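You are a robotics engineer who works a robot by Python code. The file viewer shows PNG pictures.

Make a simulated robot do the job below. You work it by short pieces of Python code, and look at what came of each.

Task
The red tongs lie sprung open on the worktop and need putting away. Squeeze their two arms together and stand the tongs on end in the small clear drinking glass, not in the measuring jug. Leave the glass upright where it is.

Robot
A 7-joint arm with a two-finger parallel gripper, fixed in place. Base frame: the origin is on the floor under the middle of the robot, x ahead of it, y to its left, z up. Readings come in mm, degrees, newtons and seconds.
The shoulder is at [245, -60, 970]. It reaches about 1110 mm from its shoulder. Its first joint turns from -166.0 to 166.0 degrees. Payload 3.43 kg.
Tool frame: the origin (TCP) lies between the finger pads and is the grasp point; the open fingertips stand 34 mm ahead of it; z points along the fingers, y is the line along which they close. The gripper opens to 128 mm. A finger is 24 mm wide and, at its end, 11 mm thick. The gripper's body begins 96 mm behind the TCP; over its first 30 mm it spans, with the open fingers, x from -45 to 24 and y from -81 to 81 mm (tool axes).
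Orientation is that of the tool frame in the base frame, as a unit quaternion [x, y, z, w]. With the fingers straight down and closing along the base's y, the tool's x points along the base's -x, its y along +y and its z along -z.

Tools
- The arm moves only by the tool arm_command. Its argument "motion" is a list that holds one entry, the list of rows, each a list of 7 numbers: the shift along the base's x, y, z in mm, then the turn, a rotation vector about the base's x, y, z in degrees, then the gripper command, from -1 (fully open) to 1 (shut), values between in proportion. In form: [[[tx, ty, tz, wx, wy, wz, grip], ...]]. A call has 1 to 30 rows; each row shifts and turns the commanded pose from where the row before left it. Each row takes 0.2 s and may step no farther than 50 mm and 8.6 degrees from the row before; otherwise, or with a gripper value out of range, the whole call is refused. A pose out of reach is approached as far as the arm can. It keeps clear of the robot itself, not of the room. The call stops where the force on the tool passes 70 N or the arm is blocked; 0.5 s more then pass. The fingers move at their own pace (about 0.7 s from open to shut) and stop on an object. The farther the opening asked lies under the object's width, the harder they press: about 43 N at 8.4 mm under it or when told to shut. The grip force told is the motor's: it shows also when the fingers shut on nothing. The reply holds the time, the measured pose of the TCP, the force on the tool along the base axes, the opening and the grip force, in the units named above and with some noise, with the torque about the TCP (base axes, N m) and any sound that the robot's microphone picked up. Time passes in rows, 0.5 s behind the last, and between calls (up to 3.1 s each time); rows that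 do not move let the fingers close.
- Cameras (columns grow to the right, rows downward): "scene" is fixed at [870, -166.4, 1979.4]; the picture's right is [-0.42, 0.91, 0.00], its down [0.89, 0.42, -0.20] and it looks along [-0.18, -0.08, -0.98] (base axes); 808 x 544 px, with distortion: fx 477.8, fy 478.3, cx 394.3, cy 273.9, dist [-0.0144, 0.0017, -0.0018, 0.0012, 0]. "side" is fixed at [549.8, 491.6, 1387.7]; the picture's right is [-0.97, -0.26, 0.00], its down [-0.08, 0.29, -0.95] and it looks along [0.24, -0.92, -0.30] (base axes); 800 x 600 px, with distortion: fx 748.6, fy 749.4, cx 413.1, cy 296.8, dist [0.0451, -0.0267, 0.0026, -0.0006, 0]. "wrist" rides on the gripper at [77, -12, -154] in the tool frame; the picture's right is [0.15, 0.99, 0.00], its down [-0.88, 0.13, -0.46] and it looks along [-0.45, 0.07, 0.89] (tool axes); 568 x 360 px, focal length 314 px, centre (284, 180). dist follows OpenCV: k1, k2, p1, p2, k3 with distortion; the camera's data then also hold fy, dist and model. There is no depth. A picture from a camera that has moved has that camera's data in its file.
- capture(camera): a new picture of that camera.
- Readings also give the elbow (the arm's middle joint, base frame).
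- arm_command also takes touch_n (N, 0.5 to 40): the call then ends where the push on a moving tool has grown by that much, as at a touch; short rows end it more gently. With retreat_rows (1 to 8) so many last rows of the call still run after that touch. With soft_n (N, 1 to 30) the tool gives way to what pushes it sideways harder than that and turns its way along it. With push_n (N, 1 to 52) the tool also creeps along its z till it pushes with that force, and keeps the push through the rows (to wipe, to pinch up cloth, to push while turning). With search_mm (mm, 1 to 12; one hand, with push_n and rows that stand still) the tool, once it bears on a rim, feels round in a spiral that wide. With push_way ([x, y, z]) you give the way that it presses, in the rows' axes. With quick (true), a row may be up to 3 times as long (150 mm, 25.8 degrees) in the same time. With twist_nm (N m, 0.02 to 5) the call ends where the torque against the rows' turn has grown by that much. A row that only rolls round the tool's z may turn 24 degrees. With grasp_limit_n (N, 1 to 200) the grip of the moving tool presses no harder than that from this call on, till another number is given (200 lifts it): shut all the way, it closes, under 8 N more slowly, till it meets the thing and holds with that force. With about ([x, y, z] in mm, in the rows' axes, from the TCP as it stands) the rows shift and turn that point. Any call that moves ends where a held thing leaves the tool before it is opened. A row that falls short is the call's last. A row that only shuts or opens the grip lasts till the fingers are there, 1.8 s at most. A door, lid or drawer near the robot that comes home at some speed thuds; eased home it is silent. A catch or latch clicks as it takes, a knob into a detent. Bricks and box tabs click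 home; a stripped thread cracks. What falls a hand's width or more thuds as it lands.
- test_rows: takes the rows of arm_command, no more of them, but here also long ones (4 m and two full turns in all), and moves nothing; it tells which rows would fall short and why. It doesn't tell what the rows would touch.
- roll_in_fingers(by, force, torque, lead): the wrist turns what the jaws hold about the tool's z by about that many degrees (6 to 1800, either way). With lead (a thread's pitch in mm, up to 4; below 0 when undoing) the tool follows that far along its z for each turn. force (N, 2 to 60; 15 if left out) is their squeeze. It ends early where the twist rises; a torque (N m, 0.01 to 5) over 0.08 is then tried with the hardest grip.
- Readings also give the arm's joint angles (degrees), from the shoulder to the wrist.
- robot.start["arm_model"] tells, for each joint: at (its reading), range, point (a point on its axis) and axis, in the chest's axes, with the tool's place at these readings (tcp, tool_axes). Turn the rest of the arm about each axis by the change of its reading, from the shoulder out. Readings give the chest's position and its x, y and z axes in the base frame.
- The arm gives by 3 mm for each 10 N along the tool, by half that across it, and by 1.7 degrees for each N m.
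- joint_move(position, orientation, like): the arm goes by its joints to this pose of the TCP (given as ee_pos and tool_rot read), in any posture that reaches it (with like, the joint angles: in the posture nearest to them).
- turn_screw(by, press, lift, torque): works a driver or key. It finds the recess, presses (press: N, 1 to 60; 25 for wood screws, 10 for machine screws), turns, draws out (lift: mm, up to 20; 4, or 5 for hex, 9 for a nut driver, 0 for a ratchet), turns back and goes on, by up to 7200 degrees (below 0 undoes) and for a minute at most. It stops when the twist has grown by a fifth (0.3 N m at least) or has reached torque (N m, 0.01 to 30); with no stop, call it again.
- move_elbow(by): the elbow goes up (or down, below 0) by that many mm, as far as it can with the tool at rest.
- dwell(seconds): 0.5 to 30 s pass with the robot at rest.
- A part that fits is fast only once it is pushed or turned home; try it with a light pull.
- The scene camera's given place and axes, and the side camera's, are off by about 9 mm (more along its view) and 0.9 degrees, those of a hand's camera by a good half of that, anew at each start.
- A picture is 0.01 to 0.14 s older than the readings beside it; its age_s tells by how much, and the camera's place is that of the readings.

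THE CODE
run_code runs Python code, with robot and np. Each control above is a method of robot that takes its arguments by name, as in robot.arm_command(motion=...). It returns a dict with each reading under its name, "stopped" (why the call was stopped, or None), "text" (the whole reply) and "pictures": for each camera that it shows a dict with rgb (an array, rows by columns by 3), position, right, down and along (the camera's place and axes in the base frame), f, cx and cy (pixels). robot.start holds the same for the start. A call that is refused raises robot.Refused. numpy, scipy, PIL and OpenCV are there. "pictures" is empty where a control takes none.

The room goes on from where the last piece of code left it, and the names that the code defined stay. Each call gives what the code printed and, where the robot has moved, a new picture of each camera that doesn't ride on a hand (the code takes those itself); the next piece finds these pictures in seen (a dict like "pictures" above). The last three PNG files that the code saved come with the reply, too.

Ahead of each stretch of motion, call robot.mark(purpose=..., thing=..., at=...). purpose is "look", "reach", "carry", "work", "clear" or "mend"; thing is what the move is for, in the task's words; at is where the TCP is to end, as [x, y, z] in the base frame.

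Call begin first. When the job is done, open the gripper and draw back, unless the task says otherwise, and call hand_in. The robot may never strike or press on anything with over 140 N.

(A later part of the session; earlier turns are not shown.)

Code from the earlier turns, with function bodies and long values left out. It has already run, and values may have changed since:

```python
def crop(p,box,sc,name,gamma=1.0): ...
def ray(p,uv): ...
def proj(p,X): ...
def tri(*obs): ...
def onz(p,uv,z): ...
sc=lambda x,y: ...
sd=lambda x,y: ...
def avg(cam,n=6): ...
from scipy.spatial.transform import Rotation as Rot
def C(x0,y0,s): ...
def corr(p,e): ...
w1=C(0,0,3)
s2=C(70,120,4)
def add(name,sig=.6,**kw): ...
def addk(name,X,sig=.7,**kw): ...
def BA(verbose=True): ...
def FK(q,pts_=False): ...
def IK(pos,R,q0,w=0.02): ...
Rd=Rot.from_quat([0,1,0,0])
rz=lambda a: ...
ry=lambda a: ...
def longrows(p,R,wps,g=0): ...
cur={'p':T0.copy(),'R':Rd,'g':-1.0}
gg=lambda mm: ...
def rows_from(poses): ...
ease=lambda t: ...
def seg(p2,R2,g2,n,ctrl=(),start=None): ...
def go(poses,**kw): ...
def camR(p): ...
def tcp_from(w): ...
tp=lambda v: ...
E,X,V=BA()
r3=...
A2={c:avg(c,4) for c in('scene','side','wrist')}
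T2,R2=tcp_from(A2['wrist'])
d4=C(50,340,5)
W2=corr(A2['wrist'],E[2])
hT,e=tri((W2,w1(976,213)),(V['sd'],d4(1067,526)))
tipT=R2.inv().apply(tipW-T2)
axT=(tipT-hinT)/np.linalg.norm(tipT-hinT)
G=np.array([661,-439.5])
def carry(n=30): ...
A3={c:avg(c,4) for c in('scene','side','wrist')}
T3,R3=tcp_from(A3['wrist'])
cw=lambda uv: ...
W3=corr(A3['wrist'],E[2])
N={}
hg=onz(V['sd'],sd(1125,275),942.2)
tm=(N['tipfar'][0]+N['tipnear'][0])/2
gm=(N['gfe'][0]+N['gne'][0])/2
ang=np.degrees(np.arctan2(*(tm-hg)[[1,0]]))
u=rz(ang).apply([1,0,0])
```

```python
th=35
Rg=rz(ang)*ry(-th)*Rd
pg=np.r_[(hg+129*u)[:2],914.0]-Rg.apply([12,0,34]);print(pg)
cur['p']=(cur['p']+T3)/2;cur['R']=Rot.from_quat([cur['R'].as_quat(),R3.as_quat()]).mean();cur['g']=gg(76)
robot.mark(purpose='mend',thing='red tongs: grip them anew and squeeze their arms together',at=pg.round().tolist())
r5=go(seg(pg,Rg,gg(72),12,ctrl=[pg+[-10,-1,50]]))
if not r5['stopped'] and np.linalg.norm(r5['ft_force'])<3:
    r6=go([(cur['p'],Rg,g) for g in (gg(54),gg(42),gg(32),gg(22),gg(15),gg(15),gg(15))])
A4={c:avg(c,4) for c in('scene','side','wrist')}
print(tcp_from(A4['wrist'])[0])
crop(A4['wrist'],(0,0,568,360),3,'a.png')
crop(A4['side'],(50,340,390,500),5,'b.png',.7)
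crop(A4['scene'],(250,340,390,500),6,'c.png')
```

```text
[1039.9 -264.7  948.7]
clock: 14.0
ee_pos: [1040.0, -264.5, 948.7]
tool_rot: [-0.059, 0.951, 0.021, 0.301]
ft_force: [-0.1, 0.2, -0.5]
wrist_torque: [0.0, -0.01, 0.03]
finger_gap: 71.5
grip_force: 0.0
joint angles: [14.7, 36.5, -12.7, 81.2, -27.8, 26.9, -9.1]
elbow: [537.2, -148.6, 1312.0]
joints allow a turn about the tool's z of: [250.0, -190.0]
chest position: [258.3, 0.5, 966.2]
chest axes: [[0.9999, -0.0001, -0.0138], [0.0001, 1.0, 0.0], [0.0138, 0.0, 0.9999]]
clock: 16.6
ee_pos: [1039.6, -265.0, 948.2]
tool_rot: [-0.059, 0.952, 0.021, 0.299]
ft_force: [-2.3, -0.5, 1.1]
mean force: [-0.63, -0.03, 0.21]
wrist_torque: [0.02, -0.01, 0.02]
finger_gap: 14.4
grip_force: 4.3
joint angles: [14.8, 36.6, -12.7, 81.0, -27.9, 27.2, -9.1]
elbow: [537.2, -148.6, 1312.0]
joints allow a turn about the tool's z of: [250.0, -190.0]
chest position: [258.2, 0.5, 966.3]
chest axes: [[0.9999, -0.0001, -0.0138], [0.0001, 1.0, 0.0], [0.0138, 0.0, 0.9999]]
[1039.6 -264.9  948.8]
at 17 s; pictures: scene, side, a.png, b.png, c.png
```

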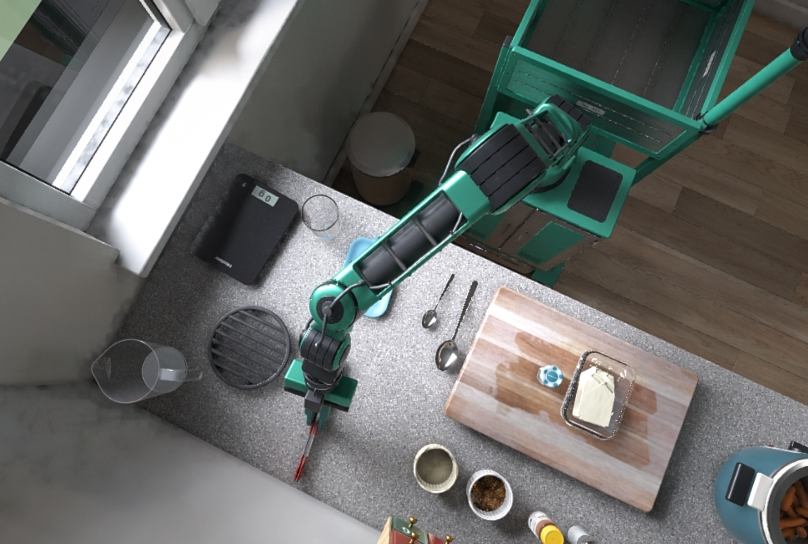

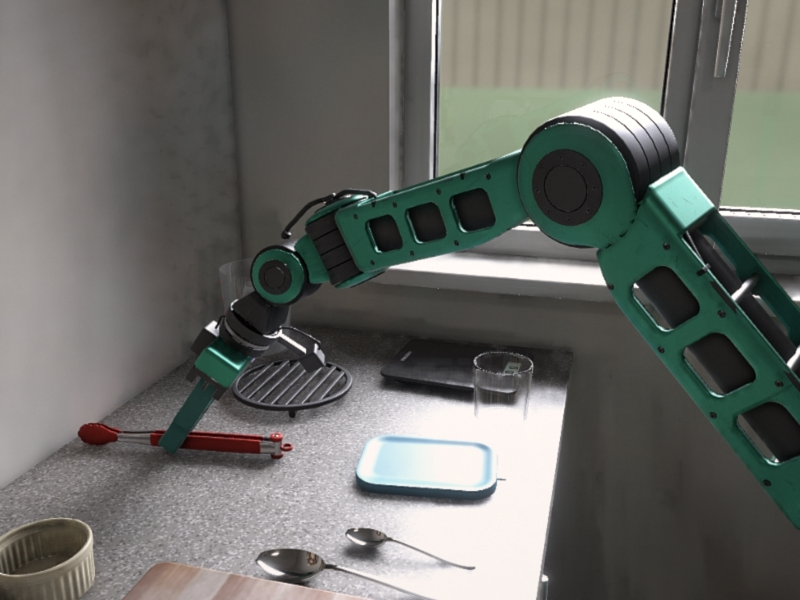

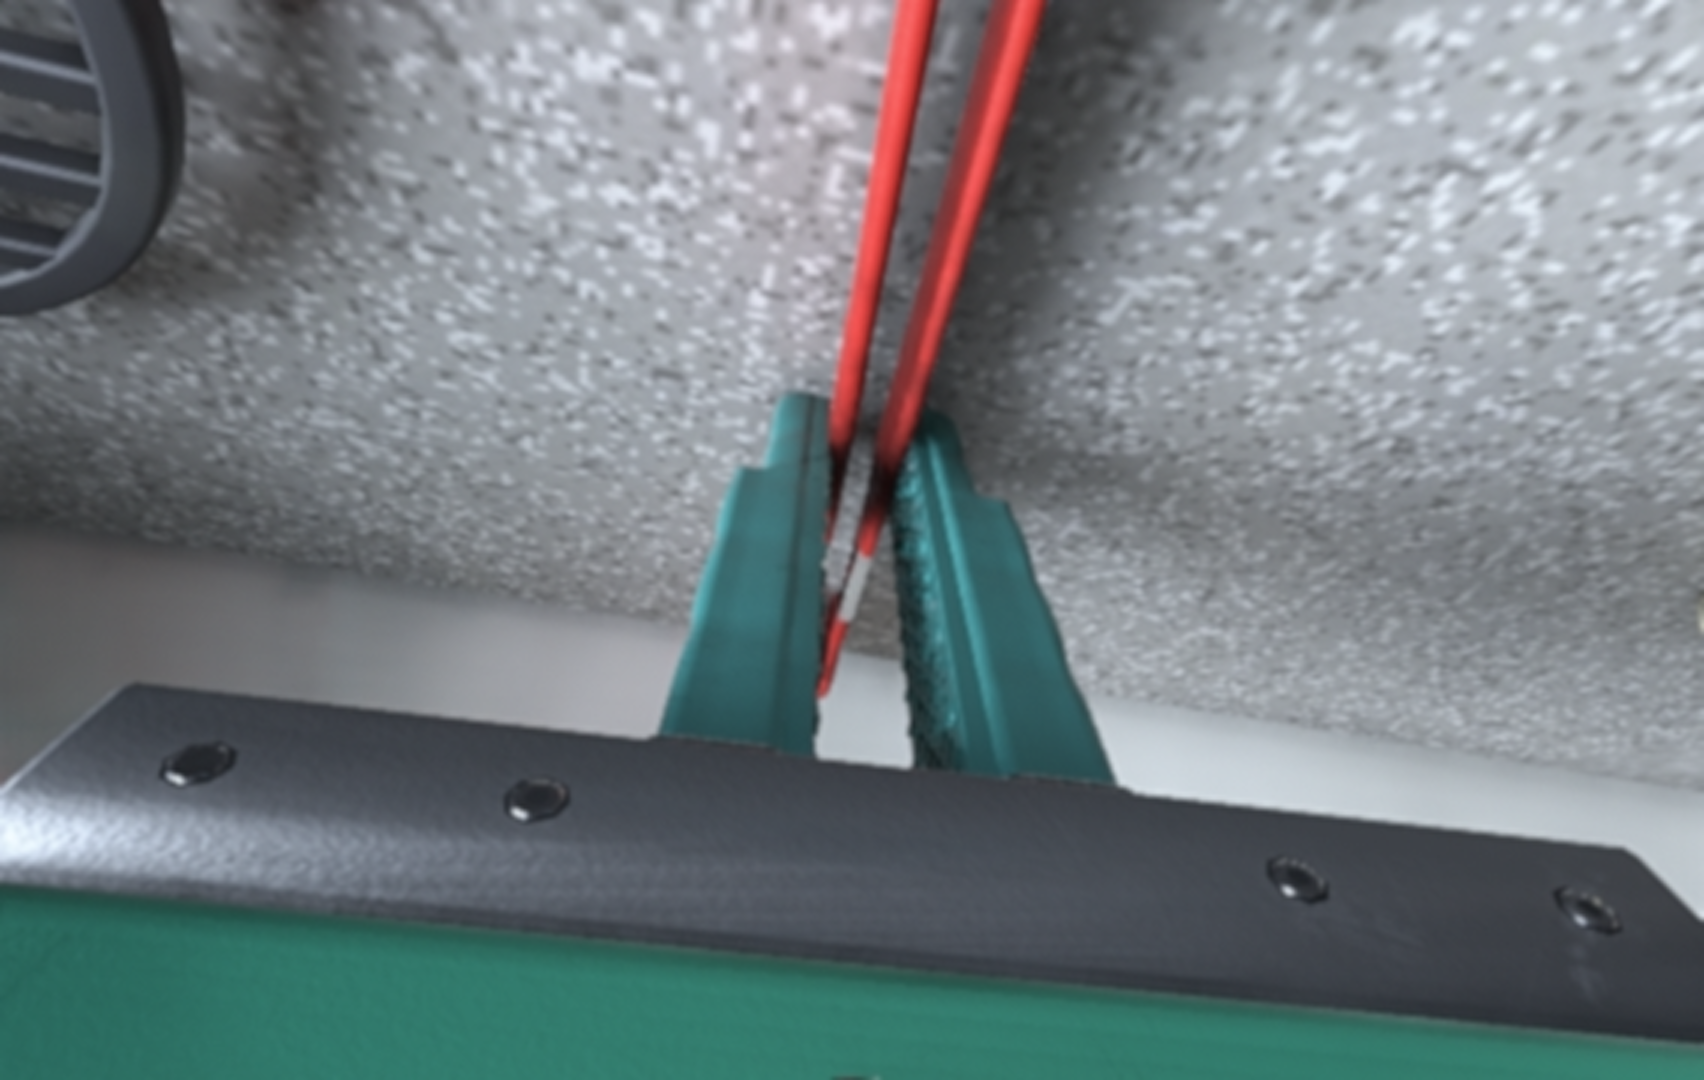

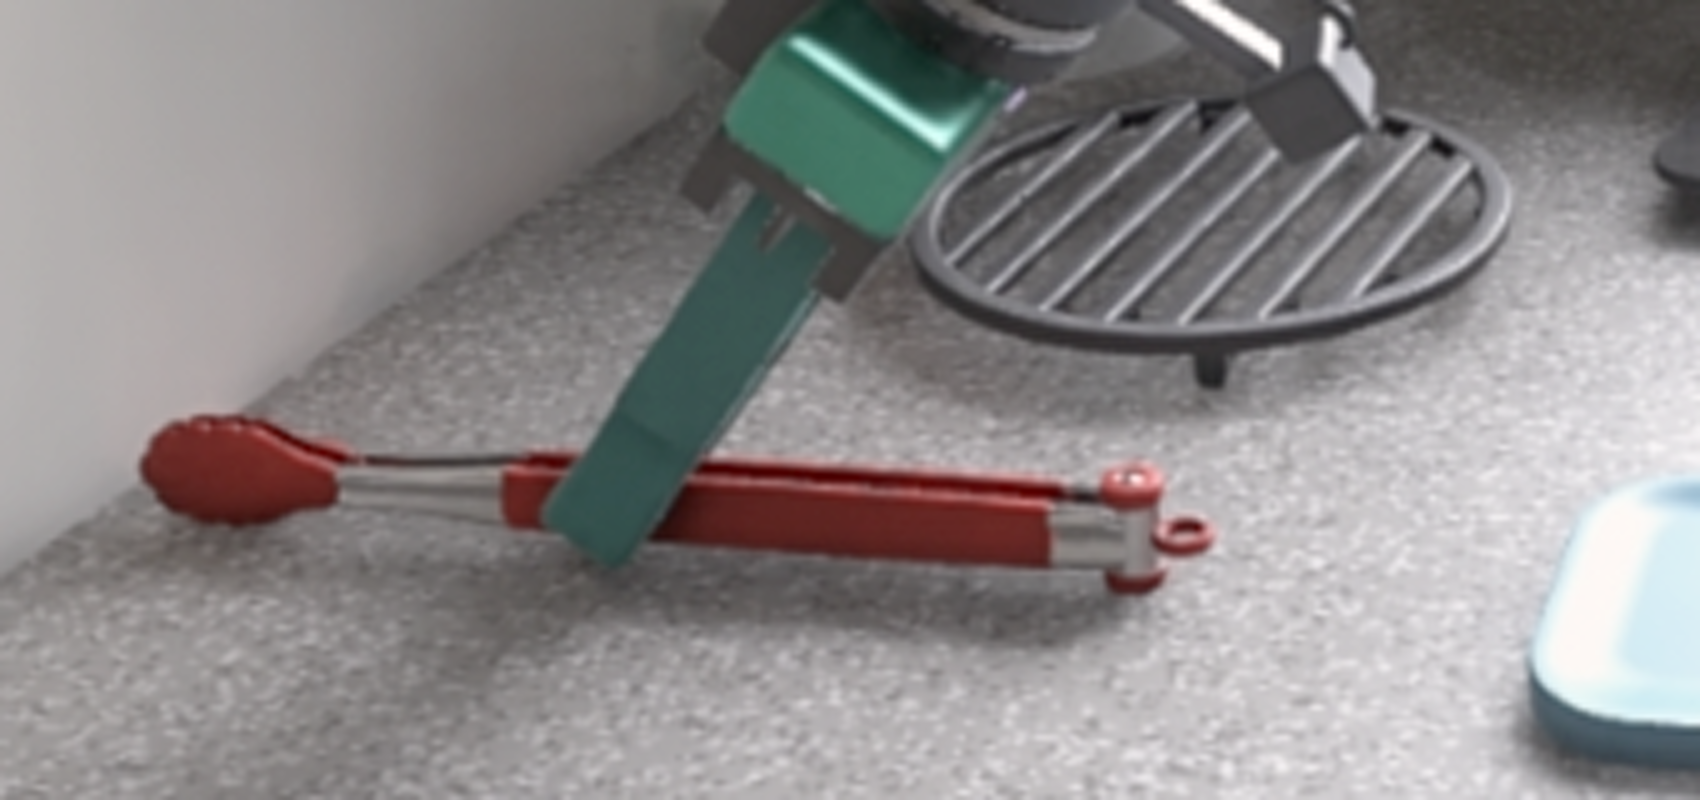

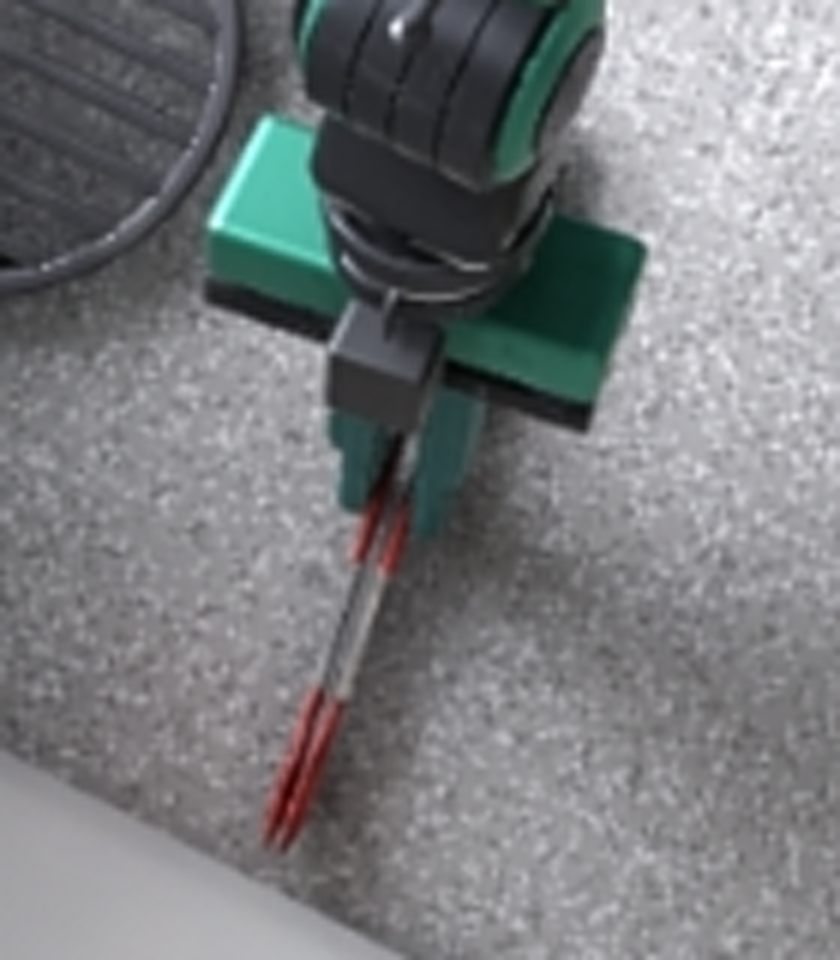

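```python
r7=go([(cur['p'],Rg,1)]*2,grasp_limit_n=15)
B0={c:avg(c,3) for c in('side','wrist')}
robot.mark(purpose='carry',thing='red tongs to the small clear drinking glass',at=[675,-425,1062])
r8=go(seg(cur['p']+[-4,0,25],Rg,1,5))
A5={c:avg(c,4) for c in('scene','side','wrist')}
print(tcp_from(A5['wrist'])[0])
crop(np.hstack([B0['wrist']['rgb'][:270,220:380],A5['wrist']['rgb'][:270,220:380]]),(0,0,320,270),4,'a.png')
crop(np.vstack([B0['side']['rgb'][380:480,50:330],A5['side']['rgb'][380:480,50:330]]),(0,0,280,200),5,'b.png',.7)
```

```text
clock: 18.1
ee_pos: [1040.0, -264.2, 948.3]
tool_rot: [-0.06, 0.952, 0.017, 0.3]
ft_force: [0.4, 0.9, -0.3]
mean force: [-0.15, -0.25, -0.04]
wrist_torque: [0.03, 0.02, -0.02]
finger_gap: 10.8
grip_force: 19.7
joint angles: [14.4, 36.6, -12.9, 81.1, -27.6, 27.2, -9.3]
elbow: [537.9, -144.5, 1311.9]
joints allow a turn about the tool's z of: [250.0, -190.0]
chest position: [258.3, 0.5, 966.2]
chest axes: [[0.9999, -0.0001, -0.0138], [0.0001, 1.0, 0.0], [0.0138, 0.0, 0.9999]]
clock: 19.5
ee_pos: [1036.7, -265.0, 973.3]
tool_rot: [-0.061, 0.952, 0.018, 0.298]
ft_force: [-0.4, 0.3, -1.6]
wrist_torque: [-0.03, 0.0, 0.02]
finger_gap: 10.8
grip_force: 19.5
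joint angles: [14.8, 34.9, -12.6, 80.1, -28.1, 29.7, -8.5]
elbow: [527.4, -146.0, 1317.6]
joints allow a turn about the tool's z of: [250.0, -190.0]
chest position: [258.3, 0.5, 966.2]
chest axes: [[0.9999, 0.0, -0.0139], [0.0, 1.0, 0.0001], [0.0139, -0.0001, 0.9999]]
[1036.6 -264.8  972.6]
at 19 s; pictures: scene, side, a.png, b.png
```

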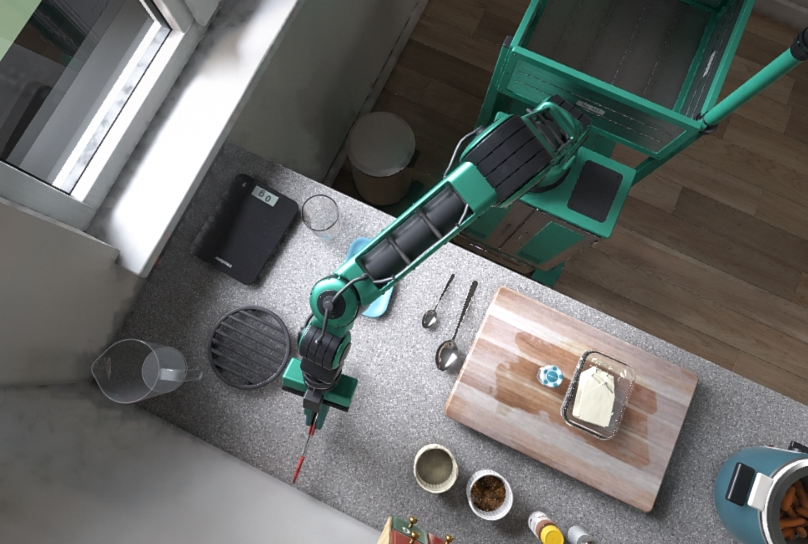

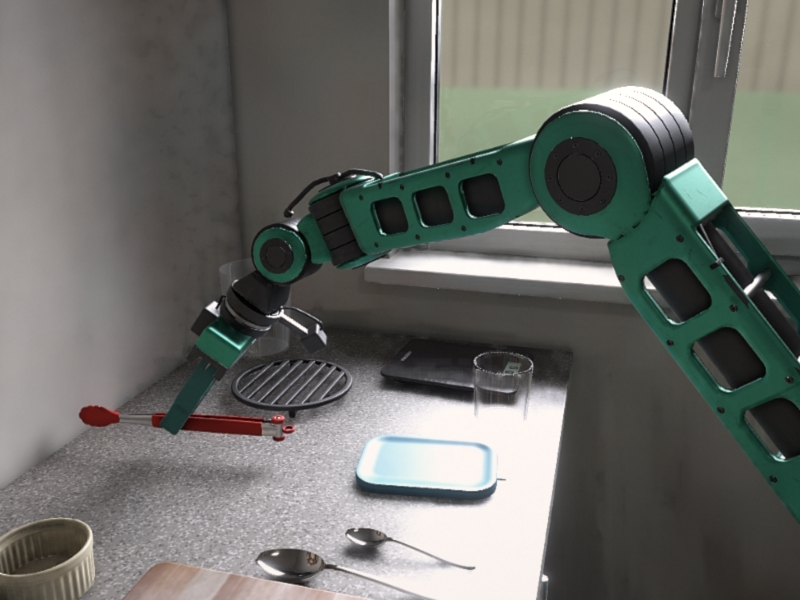

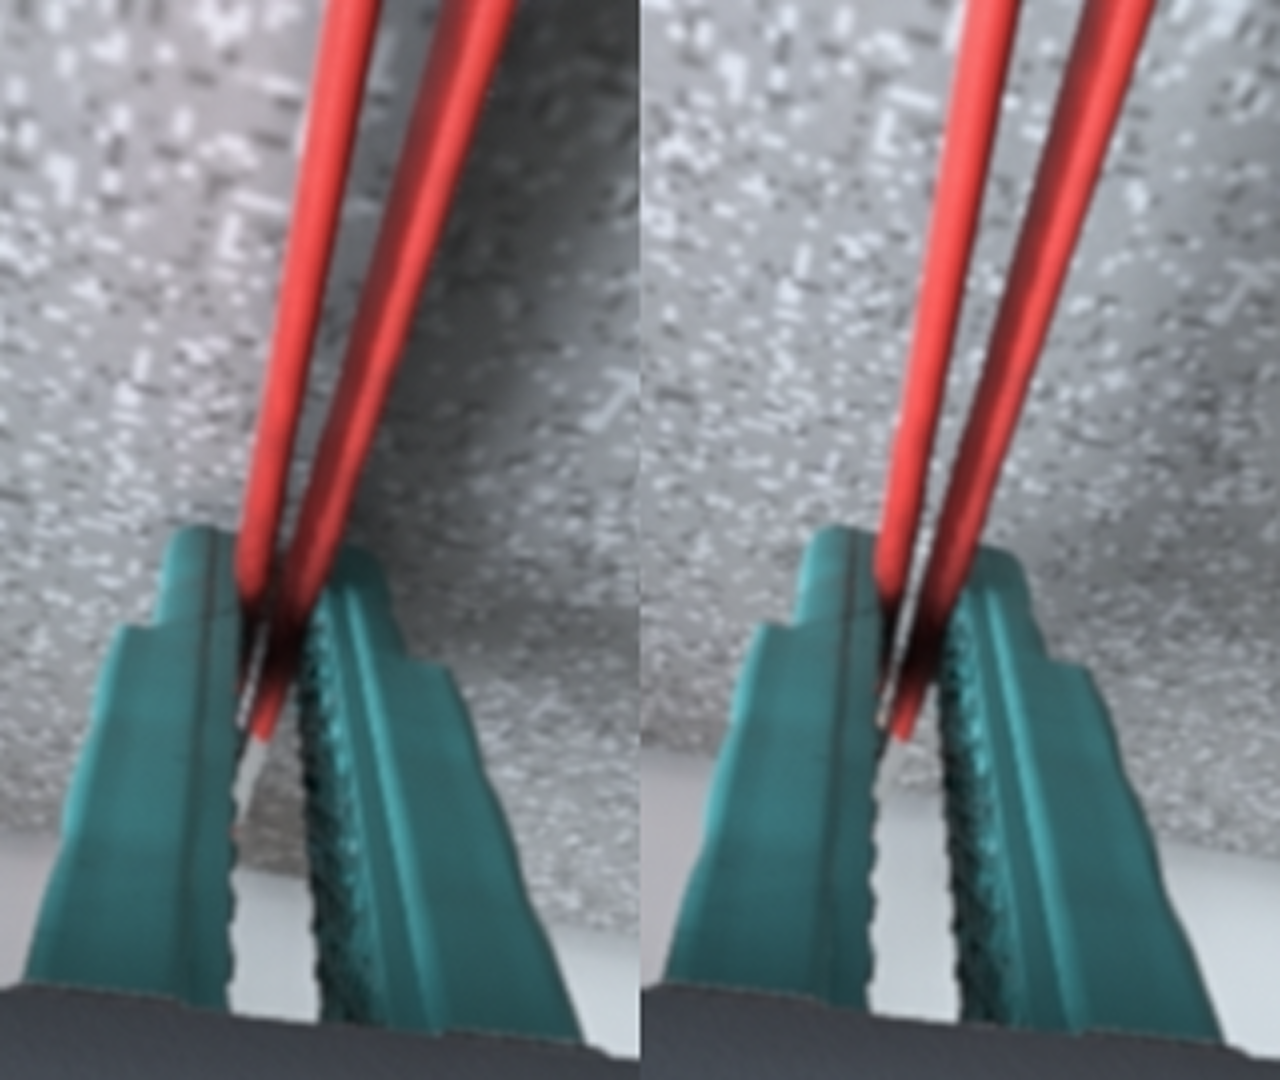

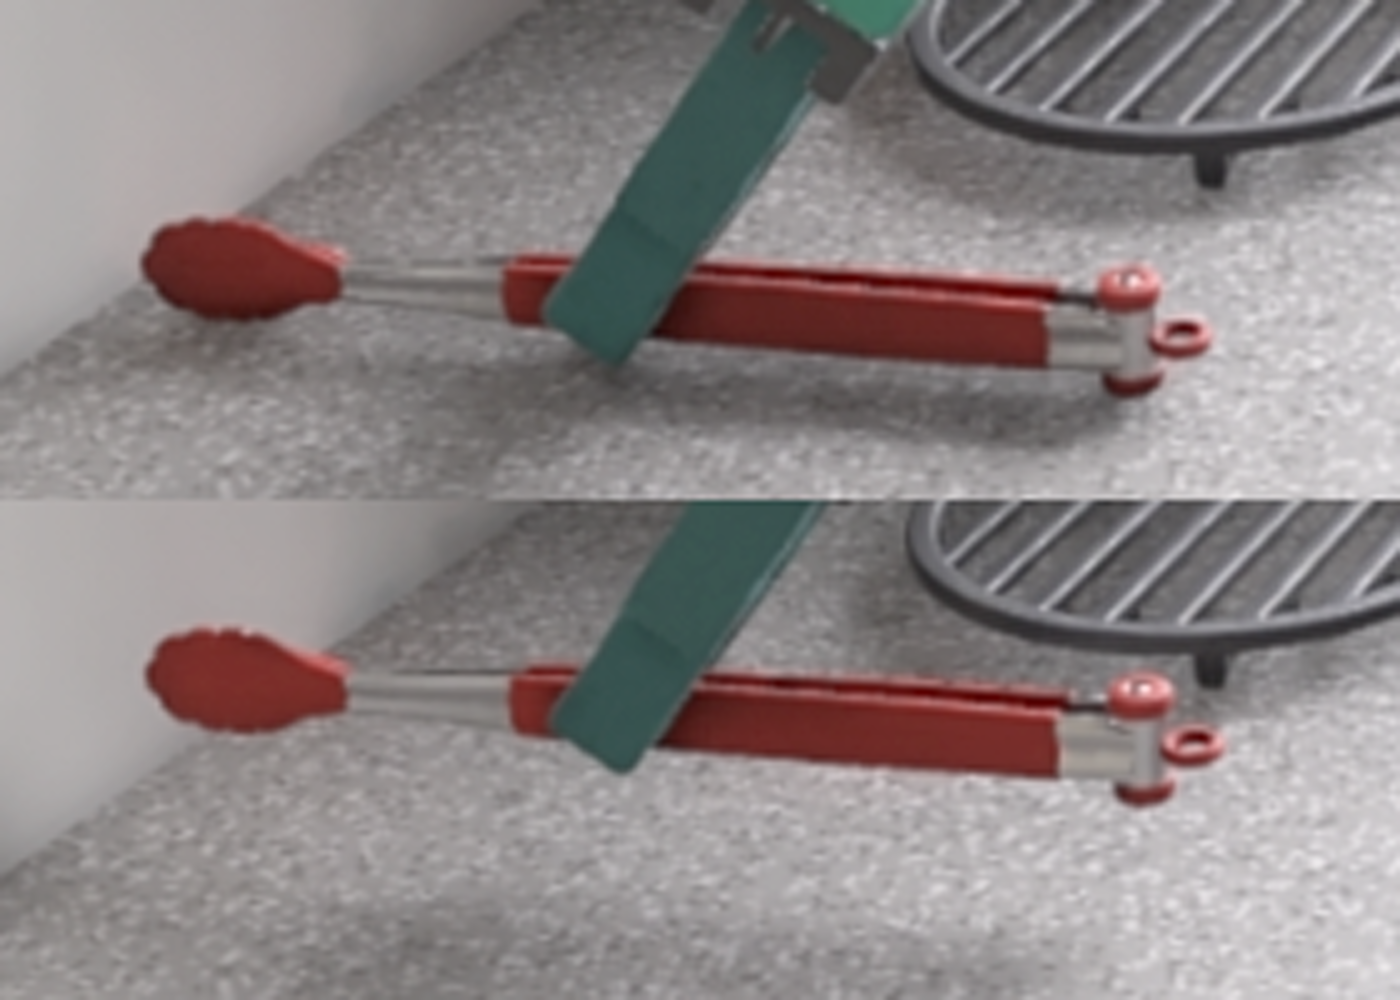

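```python
T4,R4=tcp_from(A4['wrist']);T5,R5=tcp_from(A5['wrist'])
tipW,e=tri((V['sc'],sc(275,848)),(V['sd'],d4(144,463)));print(tipW,e)
hT=onz(V['sd'],d4(1130,476),942);print(hT)
tipT=R4.inv().apply(tipW-T4);hinT=R4.inv().apply(hT-[0,0,15]-T4);axT=(tipT-hinT)/np.linalg.norm(tipT-hinT)
print(tipT,hinT,axT.round(3).tolist())
print(proj(V['sd'],T5+R5.apply(tipT)),sd(147,678-500),proj(V['sc'],T5+R5.apply(tipT)))
tipT[1]=-0.5;hinT[1]=0;axT=(tipT-hinT)/np.linalg.norm(tipT-hinT)
yaw=52
Rp=rz(yaw)*ry(55)*Rd
a=Rp.apply(axT);Rp=Rot.from_rotvec(np.cross(a,[0,0,-1]))*Rp
pA=np.r_[G,1035]-Rp.apply(tipT);print(pA)
def carry(n=30):
    cp=[cur['p'],cur['p']+[-40,0,130],pA+[110,70,20],pA];rv=(Rp*cur['R'].inv()).as_rotvec();out=[]
    for i in range(1,n+1):
        t=i/n;u=ease(t);b=cp
        while len(b)>1:b=[(1-u)*a+u*c for a,c in zip(b[:-1],b[1:])]
        out.append((b[0],Rot.from_rotvec(rv*ease(np.clip((t-.05)/.95,0,1)))*cur['R'],1))
    return out
path=carry()
for (p,R,g),row in list(zip(path,rows_from(path)[0]))[::2]: print(p,p+R.apply(tipT),round(np.linalg.norm(row[:3]),1),round(np.linalg.norm(row[3:6]),1))
print(robot.test_rows(motion=rows_from(path))['text'])
pB=pA-[0,0,120]
print(robot.test_rows(motion=rows_from(path[1::2]+[(pB,Rp,1),(pB-Rp.apply([0,0,130]),Rp,1)]))['text'])
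```

```text
[1178.4 -247.4  927.5] [np.float64(0.7248735339264889), np.float64(0.7248735339265359)]
[ 920.3 -279.9  942. ]
[-102.4    0.3   97.7] [111.   -0.3 -51. ] [-0.821, 0.002, 0.572]
[[ 78.8 415.8]] (79.0, 415.2) [[293.8 482.8]]
[ 674.1 -422.3 1174.8]
[1035.5 -264.7  975. ] [1174.4 -247.7  953.7] 1.3 0.0
[1032.2 -264.9  984.6] [1170.7 -247.3  961.6] 6.3 0.7
[1024.3 -266.1 1002. ] [1161.2 -246.4  972.1] 10.6 2.0
[1010.3 -269.4 1025.1] [1143.7 -246.7  983.7] 14.6 3.0
[ 988.7 -275.9 1051.8] [1116.  -250.1  995.5] 18.4 3.8
[ 959.2 -286.1 1079.7] [1077.  -258.3 1006.5] 21.7 4.5
[ 922.7 -300.1 1106.6] [1027.6 -271.9 1015.9] 24.3 4.9
[ 881.3 -317.3 1130.5] [ 970.1 -291.  1023.6] 25.7 5.1
[ 837.7 -336.5 1150. ] [ 908.3 -314.6 1029.3] 25.6 5.2
[ 795.3 -356.4 1164.2] [ 846.6 -341.  1033.2] 24.0 5.0
[ 756.9 -375.6 1173. ] [ 789.5 -367.9 1035.5] 21.1 4.6
[ 724.7 -392.6 1177. ] [ 740.6 -393.  1036.4] 17.3 4.0
[ 700.1 -406.5 1177.5] [ 702.4 -414.3 1036.2] 13.0 3.2
[ 683.6 -416.4 1176.3] [ 676.2 -430.  1035.6] 8.5 2.2
[ 675.2 -421.6 1175. ] [ 662.7 -438.4 1035.1] 3.8 1.0
every row is in reach
every row is in reach
at 19 s; pictures: scene, side
```

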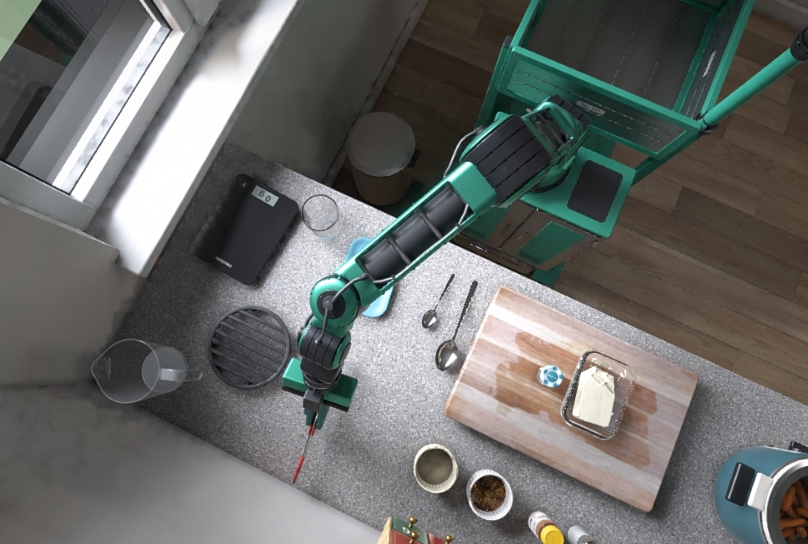

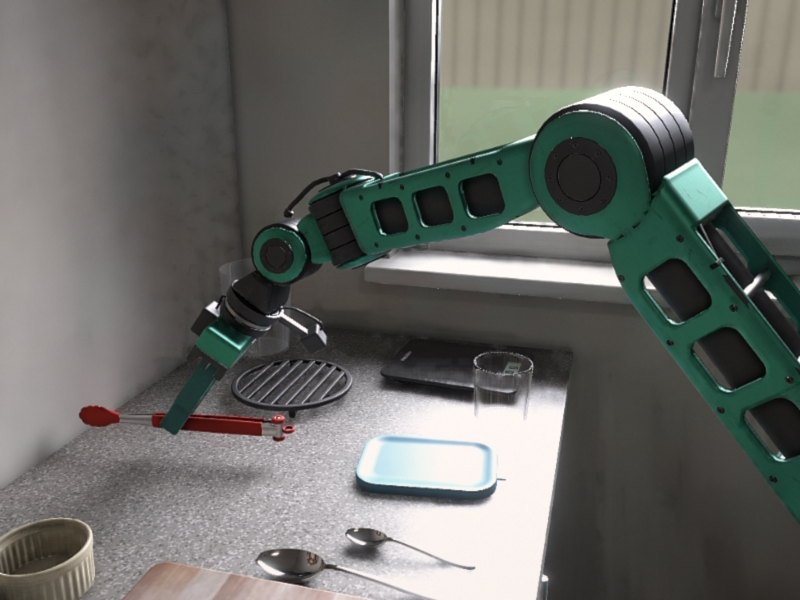

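```python
robot.mark(purpose='carry',thing='red tongs to the small clear drinking glass',at=[674,-422,1060])
r9=go(path)
A6={c:avg(c,4) for c in('scene','side','wrist')}
T6,R6=tcp_from(A6['wrist']);print(T6,T6+R6.apply(tipT),R6.apply(axT).round(3).tolist())
crop(A6['wrist'],(0,0,568,360),3,'a.png')
crop(A6['side'],(400,80,600,450),3,'b.png',.7)
crop(A6['scene'],(250,140,390,280),6,'c.png')
```

```text
clock: 26.5
ee_pos: [674.1, -422.7, 1174.3]
tool_rot: [-0.389, 0.797, -0.201, -0.416]
ft_force: [0.2, -0.1, -1.8]
wrist_torque: [0.0, 0.01, -0.03]
finger_gap: 10.8
grip_force: 19.8
joint angles: [-17.6, 63.3, -121.3, 78.2, -76.6, 64.1, -59.8]
elbow: [634.1, 26.7, 1194.8]
joints allow a turn about the tool's z of: [330.0, -110.0]
chest position: [258.3, 0.5, 966.2]
chest axes: [[0.9999, 0.0, -0.0139], [0.0, 1.0, 0.0], [0.0139, 0.0, 0.9999]]
[ 676.7 -421.4 1175.1] [ 663.9 -437.9 1035.2] [0.002, 0.005, -1.0]
at 27 s; pictures: scene, side, a.png, b.png, c.png
```

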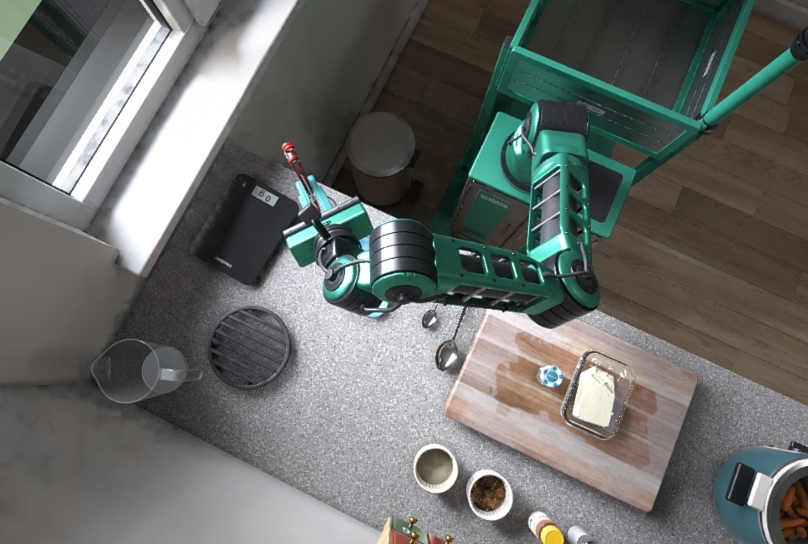

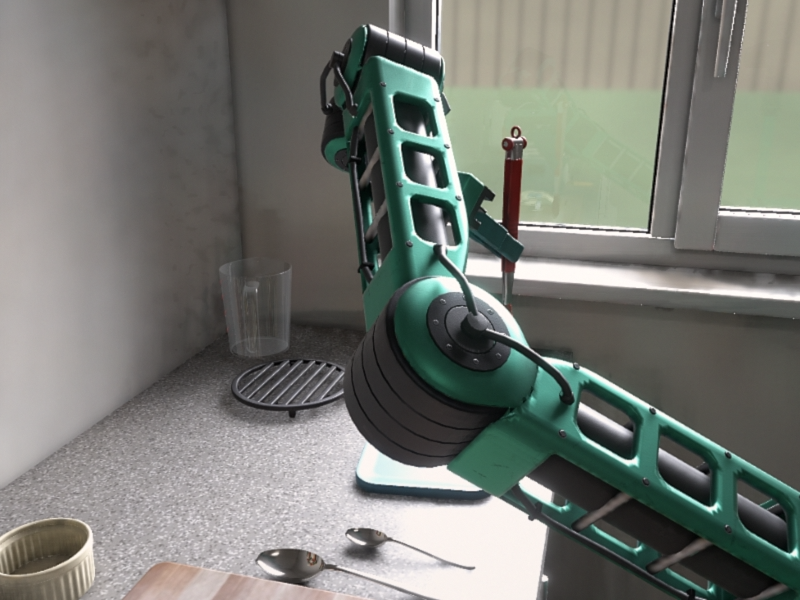

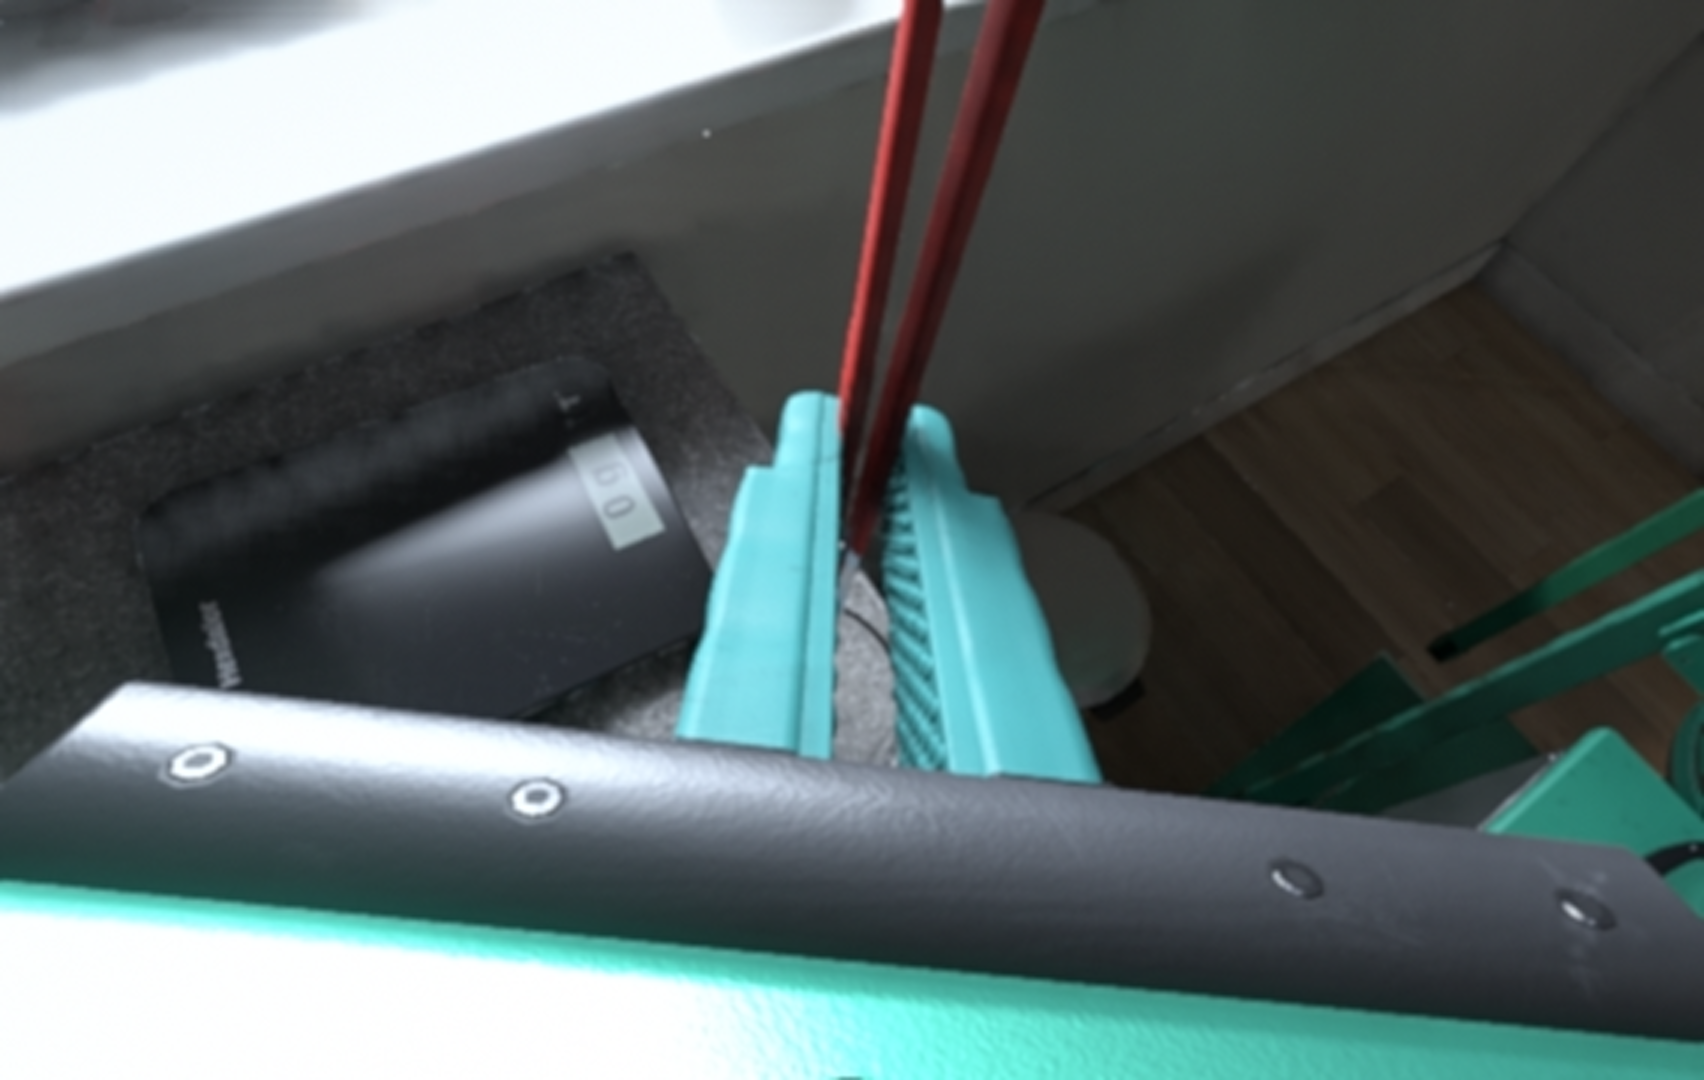

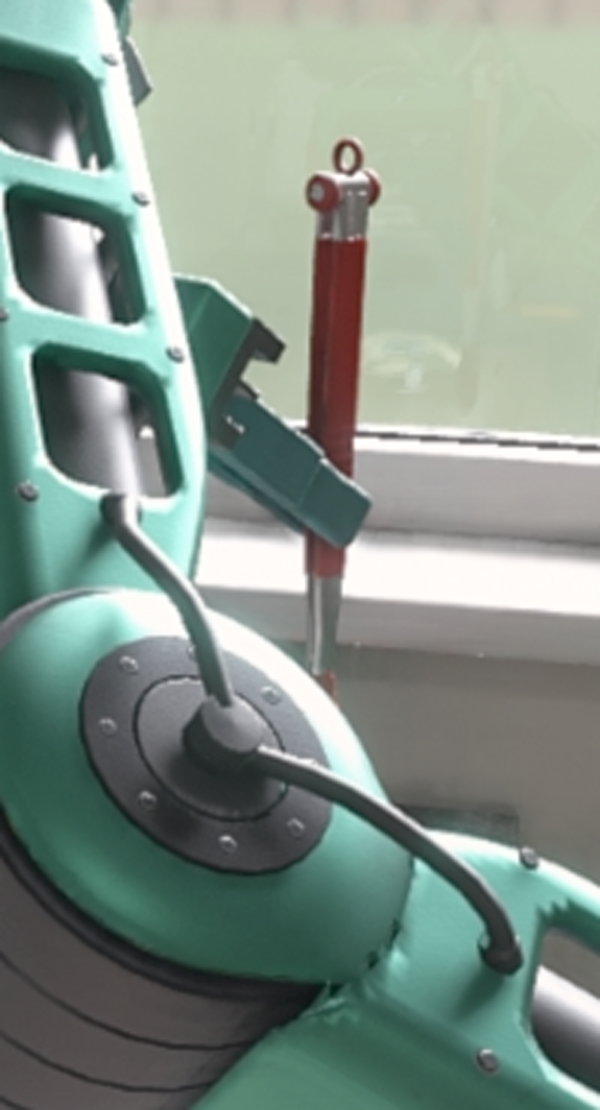

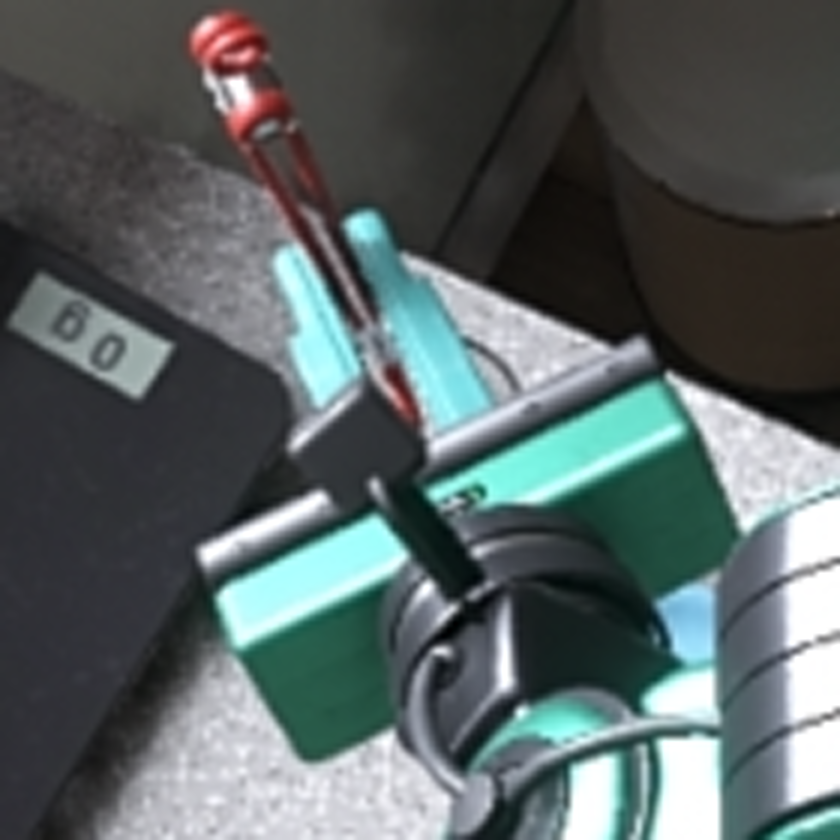

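```python
W6=corr(A6['wrist'],E[2])
d6=C(400,80,3);s6=C(250,140,6)
print('ring',tri((V['sd'],d6(348,156)),(V['sc'],s6(230,45))))
print('cap',tri((V['sd'],d6(318,191)),(V['sc'],s6(265,128))), T6+R6.apply(hinT)+rz(52).apply([15,0,0]))
Tm=np.array(r9['ee_pos'])
for d in(0,56,101,241,260,274):
    Xw=Tm+R6.apply(tipT-axT*d);print(d,Xw,((proj(V['sd'],Xw)+.5-[400,80])*3),((proj(V['sc'],Xw)+.5-[250,140])*6))
for a in[(845,609),(865,622),(887,643)]:
    q=onz(W6,w1(*a),1003);print(q,np.linalg.norm(q[:2]-G))
print('corner',onz(W6,w1(633,250),912),X['corner'],'logo',onz(W6,w1(220,643),929.4),X['logo'])
for a,b in[((618,550),(812,349)),((665,531),(837,311)),((568,449),(724,296))]:
    print(onz(W6,w1(*a),929.4),onz(V['sc'],s2(*b),929.4))
q0=np.array(r9['joint angles']);print(FK(q0)[0])
for nm,pp in[('low',pB),('back',pB-Rp.apply([0,0,110]))]:
    for j3 in(-140,-130,-120,-110,-100,-90):
        qq=q0.copy();qq[2]=j3
        q,e=IK(pp,Rp,qq,w=np.array([.002,.002,1,.002,.002,.002,.002]));print(nm,q,round(e,1),FK(q,True)[2][3])
```

```text
ring (array([ 658.9, -441.1, 1306.6]), [np.float64(0.2774517898703148), np.float64(0.2774517898700956)])
cap (array([ 669.5, -428.8, 1293.3]), [np.float64(0.5304029252372304), np.float64(0.5304029252370632)]) [ 672.5 -427.3 1295.3]
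0 [ 661.2 -439.2 1034.4] [[312.5 784.8]] [[409.4 408.5]]
56 [ 661.1 -439.5 1090.4] [[318.5 664.1]] [[380.9 352.6]]
101 [ 661.  -439.7 1135.4] [[323.5 564.2]] [[355.4 302.4]]
241 [ 660.7 -440.3 1275.4] [[340.5 234.3]] [[256.5 107.8]]
260 [ 660.7 -440.4 1294.4] [[342.9 187.1]] [[240.1  75.6]]
274 [ 660.7 -440.5 1308.4] [[344.8 151.9]] [[227.5  50.8]]
[ 630.6 -461.6 1003. ] 37.592152122440886
[ 627.  -453.3 1003. ] 36.707890063148824
[ 624.6 -442.2 1003. ] 36.47639187491211
corner [ 582.  -739.4  912. ] [ 578.8 -742.4  911.9] logo [ 839.8 -604.5  929.4] [ 839.1 -603.   929.4]
[ 680.1 -562.3  929.4] [ 679.9 -563.   929.4]
[ 656.9 -560.4  929.4] [ 654.  -560.7  929.4]
[ 675.5 -622.9  929.4] [ 673.6 -623.   929.4]
[ 674.2 -422.3 1174.4]
low [ -15.6   82.1 -130.3   90.8  -84.    46.4  -60.3] 1.9 [ 699.5   30.  1049.4]
low [ -15.6   81.9 -129.9   90.4  -84.    46.7  -59.9] 0.0 [ 699.1   29.7 1051.4]
low [ -21.    75.9 -120.    93.3  -68.4   53.6  -65.6] 0.0 [ 681.1   63.3 1091.6]
low [ -25.8   69.2 -110.    96.   -49.    58.9  -74.4] 0.0 [ 656.8   88.5 1136.2]
low [ -29.2   62.2 -100.    98.   -27.3   62.1  -85.3] 0.0 [ 630.2   99.6 1180.7]
low [-30.5  55.4 -90.   98.8  -6.   63.3 -96.2] 0.0 [ 606.3   95.3 1220.3]
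back [ -23.5   67.5 -118.1   77.9  -84.    65.2  -45.1] 8.5 [ 654.9   71.5 1153.7]
back [ -23.3   66.7 -116.9   77.1  -84.    66.2  -44. ] 5.4 [ 653.2   69.3 1158.9]
back [ -23.2   65.7 -115.4   76.1  -84.    67.3  -42.8] 2.0 [ 651.2   66.6 1164.6]
back [ -26.2   62.7 -110.    79.   -71.3   72.1  -50.2] 0.0 [ 636.3   81.2 1182.9]
back [ -32.4   57.8 -100.    85.6  -34.6   77.   -75.7] 0.0 [ 605.9  110.8 1210.8]
back [-34.5  53.7 -90.   87.5  -1.7  78.  -98.1] 0.0 [ 588.2  114.3 1231.9]
at 27 s; pictures: none, as the robot has not moved
```

```python
robot.mark(purpose='carry',thing='red tongs into the small clear drinking glass',at=[674,-422,1059])
r10=go(seg(cur['p']+[0,0,-101],Rp,1,12))
print(np.array(r10['ee_pos'])+Rot.from_quat(r10['tool_rot']).apply(tipT))
if not r10['stopped'] and np.linalg.norm(np.array(r10['ft_force'])-[0,0,-1.5])<2:
    r11=go([(cur['p']+[0,0,-1.4*i],Rp,1) for i in range(1,17)],touch_n=2)
    print(np.array(r11['ee_pos'])+Rot.from_quat(r11['tool_rot']).apply(tipT))
A7={c:avg(c,4) for c in('scene','side','wrist')}
T7,R7=tcp_from(A7['wrist']);print(T7,T7+R7.apply(tipT),R7.apply(axT).round(3).tolist())
crop(A7['wrist'],(0,0,568,360),3,'a.png')
crop(A7['side'],(400,160,600,450),4,'b.png',.7)
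crop(A7['scene'],(250,140,390,280),6,'c.png')
```

```text
clock: 29.3
ee_pos: [673.7, -421.4, 1072.3]
tool_rot: [-0.389, 0.797, -0.201, -0.416]
ft_force: [-0.2, -0.2, -1.4]
wrist_torque: [0.0, -0.04, -0.03]
finger_gap: 10.8
grip_force: 19.9
joint angles: [-21.9, 72.6, -118.1, 92.2, -64.7, 56.8, -67.3]
elbow: [657.7, 65.3, 1126.3]
joints allow a turn about the tool's z of: [310.0, -110.0]
chest position: [258.3, 0.5, 966.2]
chest axes: [[0.9999, 0.0, -0.0138], [0.0, 1.0, 0.0], [0.0138, 0.0, 0.9999]]
[ 660.6 -438.2  932.4]
clock: 31.3
ee_pos: [673.1, -420.5, 1065.9]
tool_rot: [-0.389, 0.797, -0.202, -0.417]
ft_force: [-0.2, 0.1, 0.0]
wrist_torque: [0.04, 0.06, -0.02]
finger_gap: 10.8
grip_force: 20.0
joint angles: [-22.2, 73.2, -118.0, 93.1, -64.4, 56.2, -67.6]
elbow: [659.0, 69.7, 1119.3]
joints allow a turn about the tool's z of: [310.0, -110.0]
chest position: [258.3, 0.6, 966.2]
chest axes: [[0.9999, 0.0, -0.0138], [0.0, 1.0, 0.0], [0.0138, 0.0, 0.9999]]
stopped in row 8: the force on the tool changed by as much as was asked; the commanded pose now lies on the row's line, as far along as the tool got
[ 659.9 -437.7  926.1]
[ 674.7 -420.4 1067.5] [ 661.8 -437.1  927.6] [0.002, 0.003, -1.0]
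at 31 s; pictures: scene, side, a.png, b.png, c.png
```

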